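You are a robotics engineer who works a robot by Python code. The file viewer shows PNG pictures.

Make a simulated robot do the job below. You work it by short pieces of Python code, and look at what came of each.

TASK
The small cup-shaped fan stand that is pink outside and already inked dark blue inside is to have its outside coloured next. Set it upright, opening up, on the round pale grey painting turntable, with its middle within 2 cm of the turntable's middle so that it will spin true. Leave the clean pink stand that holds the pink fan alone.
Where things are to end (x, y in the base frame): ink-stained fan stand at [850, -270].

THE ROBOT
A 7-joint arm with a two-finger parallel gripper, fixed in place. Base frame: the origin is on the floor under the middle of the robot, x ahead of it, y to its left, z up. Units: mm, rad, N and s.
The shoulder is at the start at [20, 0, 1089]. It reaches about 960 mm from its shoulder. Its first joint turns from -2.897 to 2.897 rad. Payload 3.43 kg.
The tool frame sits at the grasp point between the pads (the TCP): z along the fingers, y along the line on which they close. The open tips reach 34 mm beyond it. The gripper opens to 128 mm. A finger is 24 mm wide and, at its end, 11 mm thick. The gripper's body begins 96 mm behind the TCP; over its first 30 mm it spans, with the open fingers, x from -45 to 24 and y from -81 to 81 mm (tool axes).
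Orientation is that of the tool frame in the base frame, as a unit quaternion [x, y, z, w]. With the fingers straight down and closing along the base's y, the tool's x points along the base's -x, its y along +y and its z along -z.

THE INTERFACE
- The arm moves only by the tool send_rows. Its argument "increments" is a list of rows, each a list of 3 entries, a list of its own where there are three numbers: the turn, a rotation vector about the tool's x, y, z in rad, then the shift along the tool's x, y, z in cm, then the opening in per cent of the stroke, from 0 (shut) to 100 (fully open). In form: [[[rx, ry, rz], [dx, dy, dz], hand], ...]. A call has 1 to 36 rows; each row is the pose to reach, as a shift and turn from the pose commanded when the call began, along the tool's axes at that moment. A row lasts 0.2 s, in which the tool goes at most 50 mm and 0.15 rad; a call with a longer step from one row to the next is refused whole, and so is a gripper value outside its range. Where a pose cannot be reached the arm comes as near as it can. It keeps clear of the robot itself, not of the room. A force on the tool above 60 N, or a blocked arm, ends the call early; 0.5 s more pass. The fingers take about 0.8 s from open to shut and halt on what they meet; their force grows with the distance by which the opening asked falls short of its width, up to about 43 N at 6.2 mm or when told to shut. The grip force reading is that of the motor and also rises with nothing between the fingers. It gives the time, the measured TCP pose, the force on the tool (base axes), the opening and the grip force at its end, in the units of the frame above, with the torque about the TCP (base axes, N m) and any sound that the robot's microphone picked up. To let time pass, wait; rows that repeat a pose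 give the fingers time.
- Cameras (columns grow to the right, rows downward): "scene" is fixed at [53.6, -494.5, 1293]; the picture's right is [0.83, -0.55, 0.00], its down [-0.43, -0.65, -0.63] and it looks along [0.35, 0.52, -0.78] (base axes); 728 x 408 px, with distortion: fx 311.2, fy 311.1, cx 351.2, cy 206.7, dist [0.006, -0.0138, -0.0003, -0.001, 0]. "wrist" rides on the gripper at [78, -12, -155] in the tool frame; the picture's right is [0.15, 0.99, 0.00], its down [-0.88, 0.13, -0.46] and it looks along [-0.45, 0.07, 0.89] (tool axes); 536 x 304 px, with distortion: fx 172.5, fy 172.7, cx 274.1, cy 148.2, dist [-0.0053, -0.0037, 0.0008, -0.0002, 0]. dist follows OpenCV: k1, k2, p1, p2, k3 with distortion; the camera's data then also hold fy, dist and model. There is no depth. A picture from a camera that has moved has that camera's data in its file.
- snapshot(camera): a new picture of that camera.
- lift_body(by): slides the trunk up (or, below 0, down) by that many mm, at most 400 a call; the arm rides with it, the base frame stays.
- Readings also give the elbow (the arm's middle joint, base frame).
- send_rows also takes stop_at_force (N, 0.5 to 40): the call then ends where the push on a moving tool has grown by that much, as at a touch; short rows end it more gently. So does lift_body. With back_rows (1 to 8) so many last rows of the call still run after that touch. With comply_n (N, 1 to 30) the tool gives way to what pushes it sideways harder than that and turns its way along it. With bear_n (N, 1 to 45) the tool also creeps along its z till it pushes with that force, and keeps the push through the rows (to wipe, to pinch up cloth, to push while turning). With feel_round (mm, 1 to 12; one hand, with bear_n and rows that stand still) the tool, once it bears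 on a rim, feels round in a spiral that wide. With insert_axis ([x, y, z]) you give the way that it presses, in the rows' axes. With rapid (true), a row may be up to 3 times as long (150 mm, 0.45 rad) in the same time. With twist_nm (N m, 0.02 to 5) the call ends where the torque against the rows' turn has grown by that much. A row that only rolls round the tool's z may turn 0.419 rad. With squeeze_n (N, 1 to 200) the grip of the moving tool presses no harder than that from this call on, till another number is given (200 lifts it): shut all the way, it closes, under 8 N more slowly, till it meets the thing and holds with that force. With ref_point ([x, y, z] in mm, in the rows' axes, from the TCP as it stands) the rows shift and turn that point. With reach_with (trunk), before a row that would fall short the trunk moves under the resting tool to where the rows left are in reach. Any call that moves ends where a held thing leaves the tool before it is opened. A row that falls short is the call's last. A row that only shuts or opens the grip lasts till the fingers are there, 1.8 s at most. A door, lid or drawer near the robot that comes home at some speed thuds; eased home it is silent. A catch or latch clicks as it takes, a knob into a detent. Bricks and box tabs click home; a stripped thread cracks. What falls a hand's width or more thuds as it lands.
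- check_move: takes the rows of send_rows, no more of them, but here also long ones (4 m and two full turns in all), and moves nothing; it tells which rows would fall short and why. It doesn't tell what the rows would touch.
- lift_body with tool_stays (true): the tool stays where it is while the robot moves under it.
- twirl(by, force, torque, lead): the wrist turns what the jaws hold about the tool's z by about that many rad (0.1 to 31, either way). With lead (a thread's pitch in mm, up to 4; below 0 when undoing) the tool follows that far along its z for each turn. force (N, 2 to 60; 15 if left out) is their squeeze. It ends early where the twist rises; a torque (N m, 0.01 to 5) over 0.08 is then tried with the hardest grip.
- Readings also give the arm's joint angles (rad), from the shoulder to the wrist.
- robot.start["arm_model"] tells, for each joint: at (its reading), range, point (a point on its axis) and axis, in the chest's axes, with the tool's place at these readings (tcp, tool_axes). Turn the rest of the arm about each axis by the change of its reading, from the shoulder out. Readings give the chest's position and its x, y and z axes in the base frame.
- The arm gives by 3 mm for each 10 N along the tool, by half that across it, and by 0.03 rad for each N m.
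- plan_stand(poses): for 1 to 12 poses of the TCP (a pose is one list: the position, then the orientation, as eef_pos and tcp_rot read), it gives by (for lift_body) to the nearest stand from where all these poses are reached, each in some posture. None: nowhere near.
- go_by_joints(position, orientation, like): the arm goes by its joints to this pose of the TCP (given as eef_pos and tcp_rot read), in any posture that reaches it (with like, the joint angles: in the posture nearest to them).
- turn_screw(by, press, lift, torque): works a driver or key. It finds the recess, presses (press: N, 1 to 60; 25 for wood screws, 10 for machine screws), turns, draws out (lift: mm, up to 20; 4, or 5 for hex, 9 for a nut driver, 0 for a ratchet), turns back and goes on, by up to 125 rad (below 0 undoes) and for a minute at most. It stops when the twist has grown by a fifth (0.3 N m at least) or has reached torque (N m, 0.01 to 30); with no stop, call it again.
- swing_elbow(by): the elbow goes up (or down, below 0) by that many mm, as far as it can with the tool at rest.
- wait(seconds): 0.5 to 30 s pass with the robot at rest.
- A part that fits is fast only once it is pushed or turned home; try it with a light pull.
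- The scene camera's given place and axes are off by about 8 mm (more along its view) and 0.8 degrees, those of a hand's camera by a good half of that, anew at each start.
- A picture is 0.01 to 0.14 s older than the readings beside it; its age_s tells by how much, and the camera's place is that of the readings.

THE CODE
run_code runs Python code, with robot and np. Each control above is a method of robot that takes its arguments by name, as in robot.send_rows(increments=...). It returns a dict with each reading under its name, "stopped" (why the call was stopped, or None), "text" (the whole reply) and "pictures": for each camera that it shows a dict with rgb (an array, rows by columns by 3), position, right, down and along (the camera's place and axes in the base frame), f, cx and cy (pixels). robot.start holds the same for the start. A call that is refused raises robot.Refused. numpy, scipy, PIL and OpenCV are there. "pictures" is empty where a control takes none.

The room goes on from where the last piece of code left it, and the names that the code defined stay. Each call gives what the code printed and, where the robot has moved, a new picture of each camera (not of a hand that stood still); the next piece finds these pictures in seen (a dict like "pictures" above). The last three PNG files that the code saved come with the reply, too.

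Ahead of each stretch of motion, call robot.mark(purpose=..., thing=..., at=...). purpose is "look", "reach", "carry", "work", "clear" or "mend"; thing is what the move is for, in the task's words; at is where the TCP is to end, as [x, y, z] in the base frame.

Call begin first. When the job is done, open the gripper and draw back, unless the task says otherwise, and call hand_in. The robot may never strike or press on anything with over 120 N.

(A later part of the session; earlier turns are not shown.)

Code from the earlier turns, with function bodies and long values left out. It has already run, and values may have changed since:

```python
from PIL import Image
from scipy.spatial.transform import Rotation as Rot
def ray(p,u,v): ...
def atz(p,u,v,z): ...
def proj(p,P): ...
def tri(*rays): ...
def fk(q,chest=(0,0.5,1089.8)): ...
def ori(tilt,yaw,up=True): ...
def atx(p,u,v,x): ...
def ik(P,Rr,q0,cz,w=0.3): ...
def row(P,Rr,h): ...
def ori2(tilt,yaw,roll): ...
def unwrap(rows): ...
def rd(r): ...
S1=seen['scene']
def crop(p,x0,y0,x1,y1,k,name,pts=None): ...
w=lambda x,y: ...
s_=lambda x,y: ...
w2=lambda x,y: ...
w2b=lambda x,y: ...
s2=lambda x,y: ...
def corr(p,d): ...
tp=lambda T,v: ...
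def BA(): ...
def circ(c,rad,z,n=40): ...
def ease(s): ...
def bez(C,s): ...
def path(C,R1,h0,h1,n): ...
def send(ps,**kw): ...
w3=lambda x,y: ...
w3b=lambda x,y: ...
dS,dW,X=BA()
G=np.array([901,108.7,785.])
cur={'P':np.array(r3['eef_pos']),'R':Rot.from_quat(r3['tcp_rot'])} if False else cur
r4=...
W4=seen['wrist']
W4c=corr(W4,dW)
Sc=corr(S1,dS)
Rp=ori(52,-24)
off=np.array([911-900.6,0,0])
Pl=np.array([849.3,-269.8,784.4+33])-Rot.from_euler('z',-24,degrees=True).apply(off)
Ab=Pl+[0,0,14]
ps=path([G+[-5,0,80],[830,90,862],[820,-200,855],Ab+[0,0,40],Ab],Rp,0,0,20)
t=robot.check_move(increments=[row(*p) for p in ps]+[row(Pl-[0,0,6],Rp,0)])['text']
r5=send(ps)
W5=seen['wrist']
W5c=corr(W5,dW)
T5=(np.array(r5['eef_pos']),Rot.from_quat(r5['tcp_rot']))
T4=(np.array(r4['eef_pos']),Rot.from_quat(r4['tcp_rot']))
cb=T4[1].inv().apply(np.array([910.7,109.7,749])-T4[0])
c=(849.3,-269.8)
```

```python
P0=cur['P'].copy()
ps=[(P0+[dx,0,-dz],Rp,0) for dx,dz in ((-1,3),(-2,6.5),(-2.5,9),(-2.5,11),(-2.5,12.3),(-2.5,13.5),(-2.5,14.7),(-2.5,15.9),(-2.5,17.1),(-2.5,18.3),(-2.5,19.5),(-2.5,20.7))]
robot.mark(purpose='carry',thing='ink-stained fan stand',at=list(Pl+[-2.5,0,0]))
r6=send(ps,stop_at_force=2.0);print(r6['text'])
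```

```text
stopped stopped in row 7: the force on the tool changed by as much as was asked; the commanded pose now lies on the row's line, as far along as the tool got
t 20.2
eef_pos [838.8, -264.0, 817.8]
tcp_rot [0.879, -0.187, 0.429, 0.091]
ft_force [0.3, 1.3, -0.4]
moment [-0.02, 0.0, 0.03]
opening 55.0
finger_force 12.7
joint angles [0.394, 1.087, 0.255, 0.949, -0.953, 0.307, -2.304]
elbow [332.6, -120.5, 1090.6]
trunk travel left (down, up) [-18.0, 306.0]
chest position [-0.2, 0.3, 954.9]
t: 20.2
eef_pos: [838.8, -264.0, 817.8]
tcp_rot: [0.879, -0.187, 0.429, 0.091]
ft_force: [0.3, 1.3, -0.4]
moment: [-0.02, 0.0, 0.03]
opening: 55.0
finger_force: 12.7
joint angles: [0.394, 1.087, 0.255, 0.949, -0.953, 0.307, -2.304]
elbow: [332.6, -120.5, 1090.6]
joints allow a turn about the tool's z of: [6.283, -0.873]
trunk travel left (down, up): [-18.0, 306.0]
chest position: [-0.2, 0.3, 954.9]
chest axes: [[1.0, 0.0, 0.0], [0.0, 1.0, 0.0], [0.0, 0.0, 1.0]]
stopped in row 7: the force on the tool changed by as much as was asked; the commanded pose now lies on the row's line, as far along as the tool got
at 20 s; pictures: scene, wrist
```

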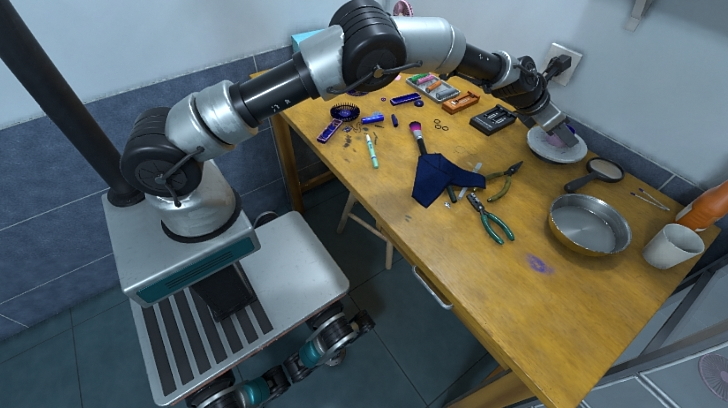

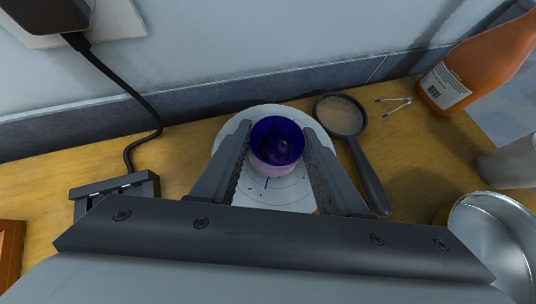

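```python
P0=cur['P'].copy();R0=cur['R'];zt=R0.apply([0,0,1])
End=P0-130*zt+[0,0,35]
ps=[(P0,R0,h) for h in (52,62,70,70)]+path([P0-50*zt+[0,0,8],End],R0,70,100,9)
t=robot.check_move(increments=[row(*p) for p in ps])['text'];print(t);assert 'every row' in t
robot.mark(purpose='clear',thing='ink-stained fan stand',at=list(End))
r7=send(ps)
```

```text
every row is in reach
stopped None
t 24.0
eef_pos [744.2, -224.3, 932.8]
tcp_rot [0.879, -0.187, 0.429, 0.089]
ft_force [0.9, 0.2, 0.2]
moment [-0.01, 0.01, -0.02]
opening 127.3
finger_force 0.1
joint angles [0.386, 0.628, 0.188, 1.457, -0.96, 0.257, -2.168]
elbow [247.0, -86.4, 1225.4]
trunk travel left (down, up) [-18.0, 306.0]
chest position [-0.2, 0.3, 955.0]
at 24 s; pictures: scene, wrist
```

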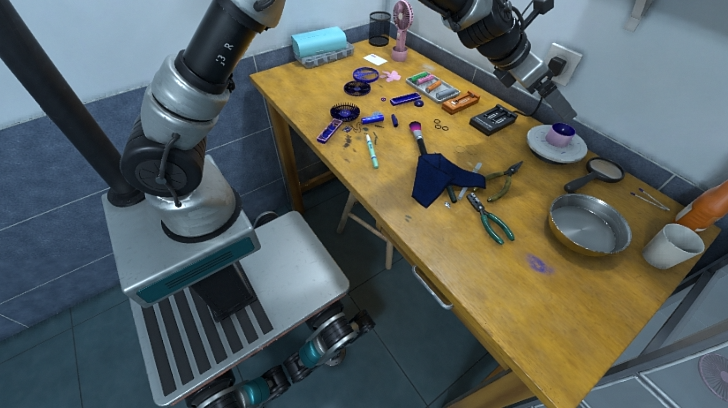

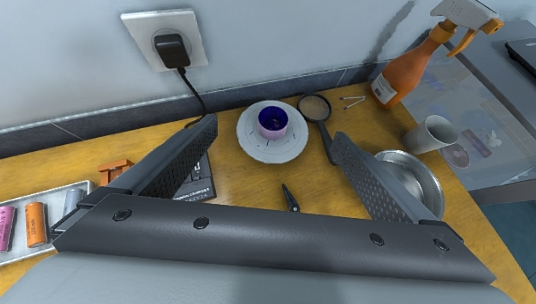

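```python
S7=seen['scene'];W7=seen['wrist'];W7c=corr(W7,dW)
c=(848,-269)
crop(W7,225,90,320,175,11,'a.png',proj(W7c,np.r_[circ(c,71,782,60),circ(c,27.7,782),circ(c,27.7,816)]))
Image.fromarray(np.vstack([S1['rgb'][0:290,240:728],S7['rgb'][0:290,240:728]])).resize((976,1160),Image.LANCZOS).save('b.png')
```

```text
at 24 s; pictures: a.png, b.png
```

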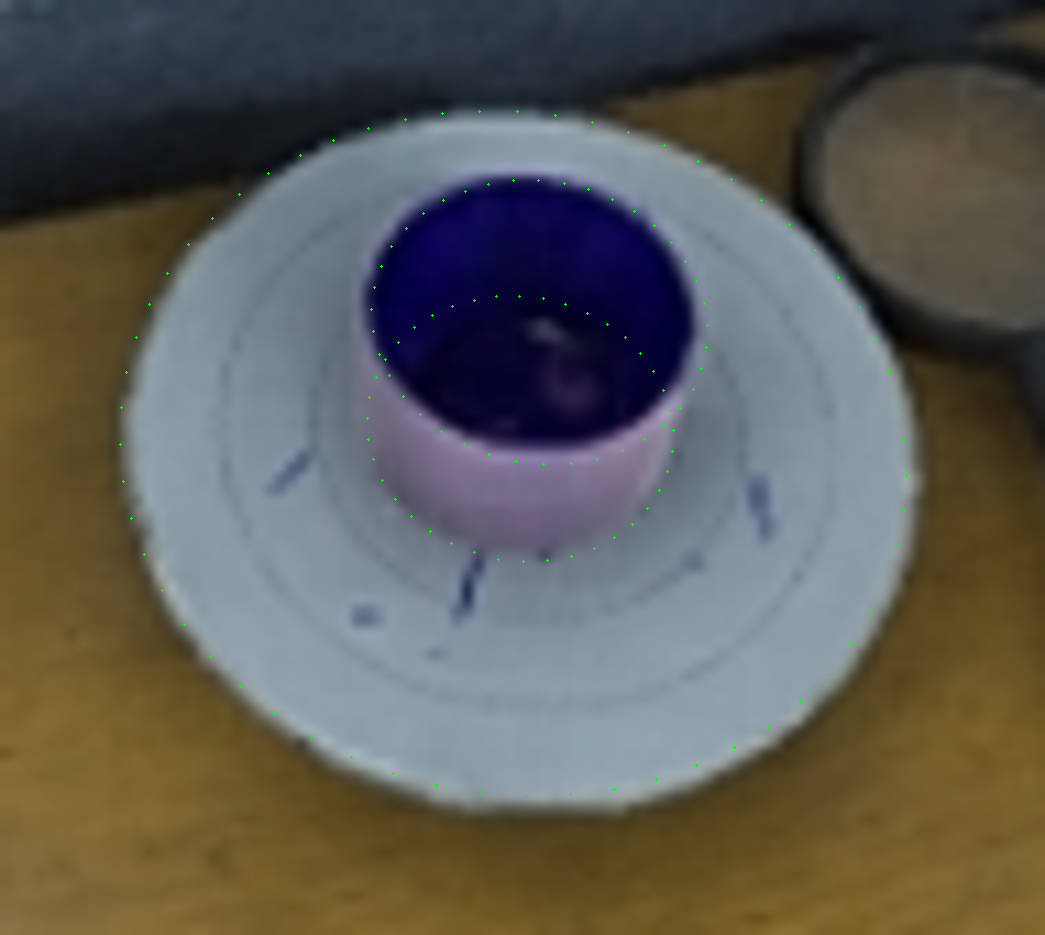

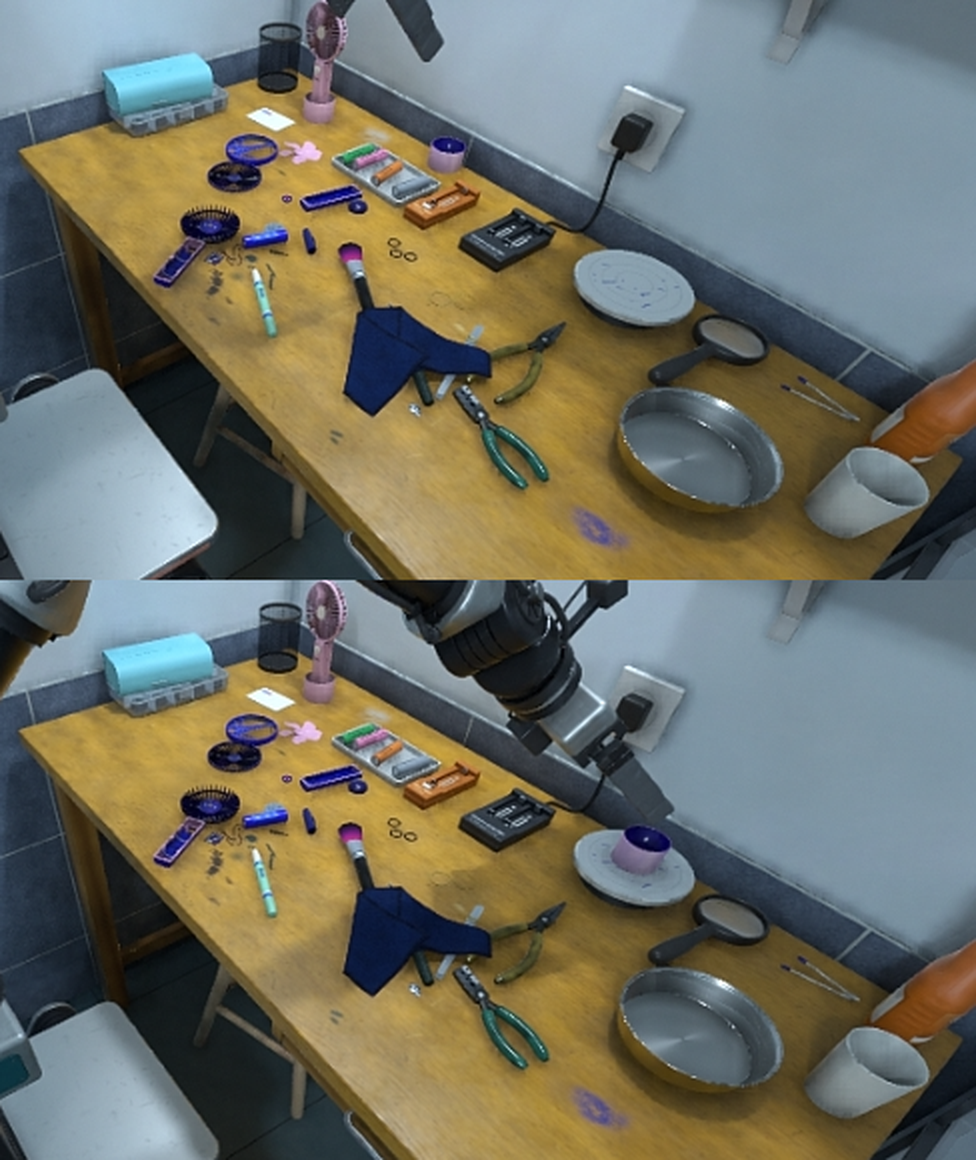

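Request:
hand_in()

```text
Handed in.
```

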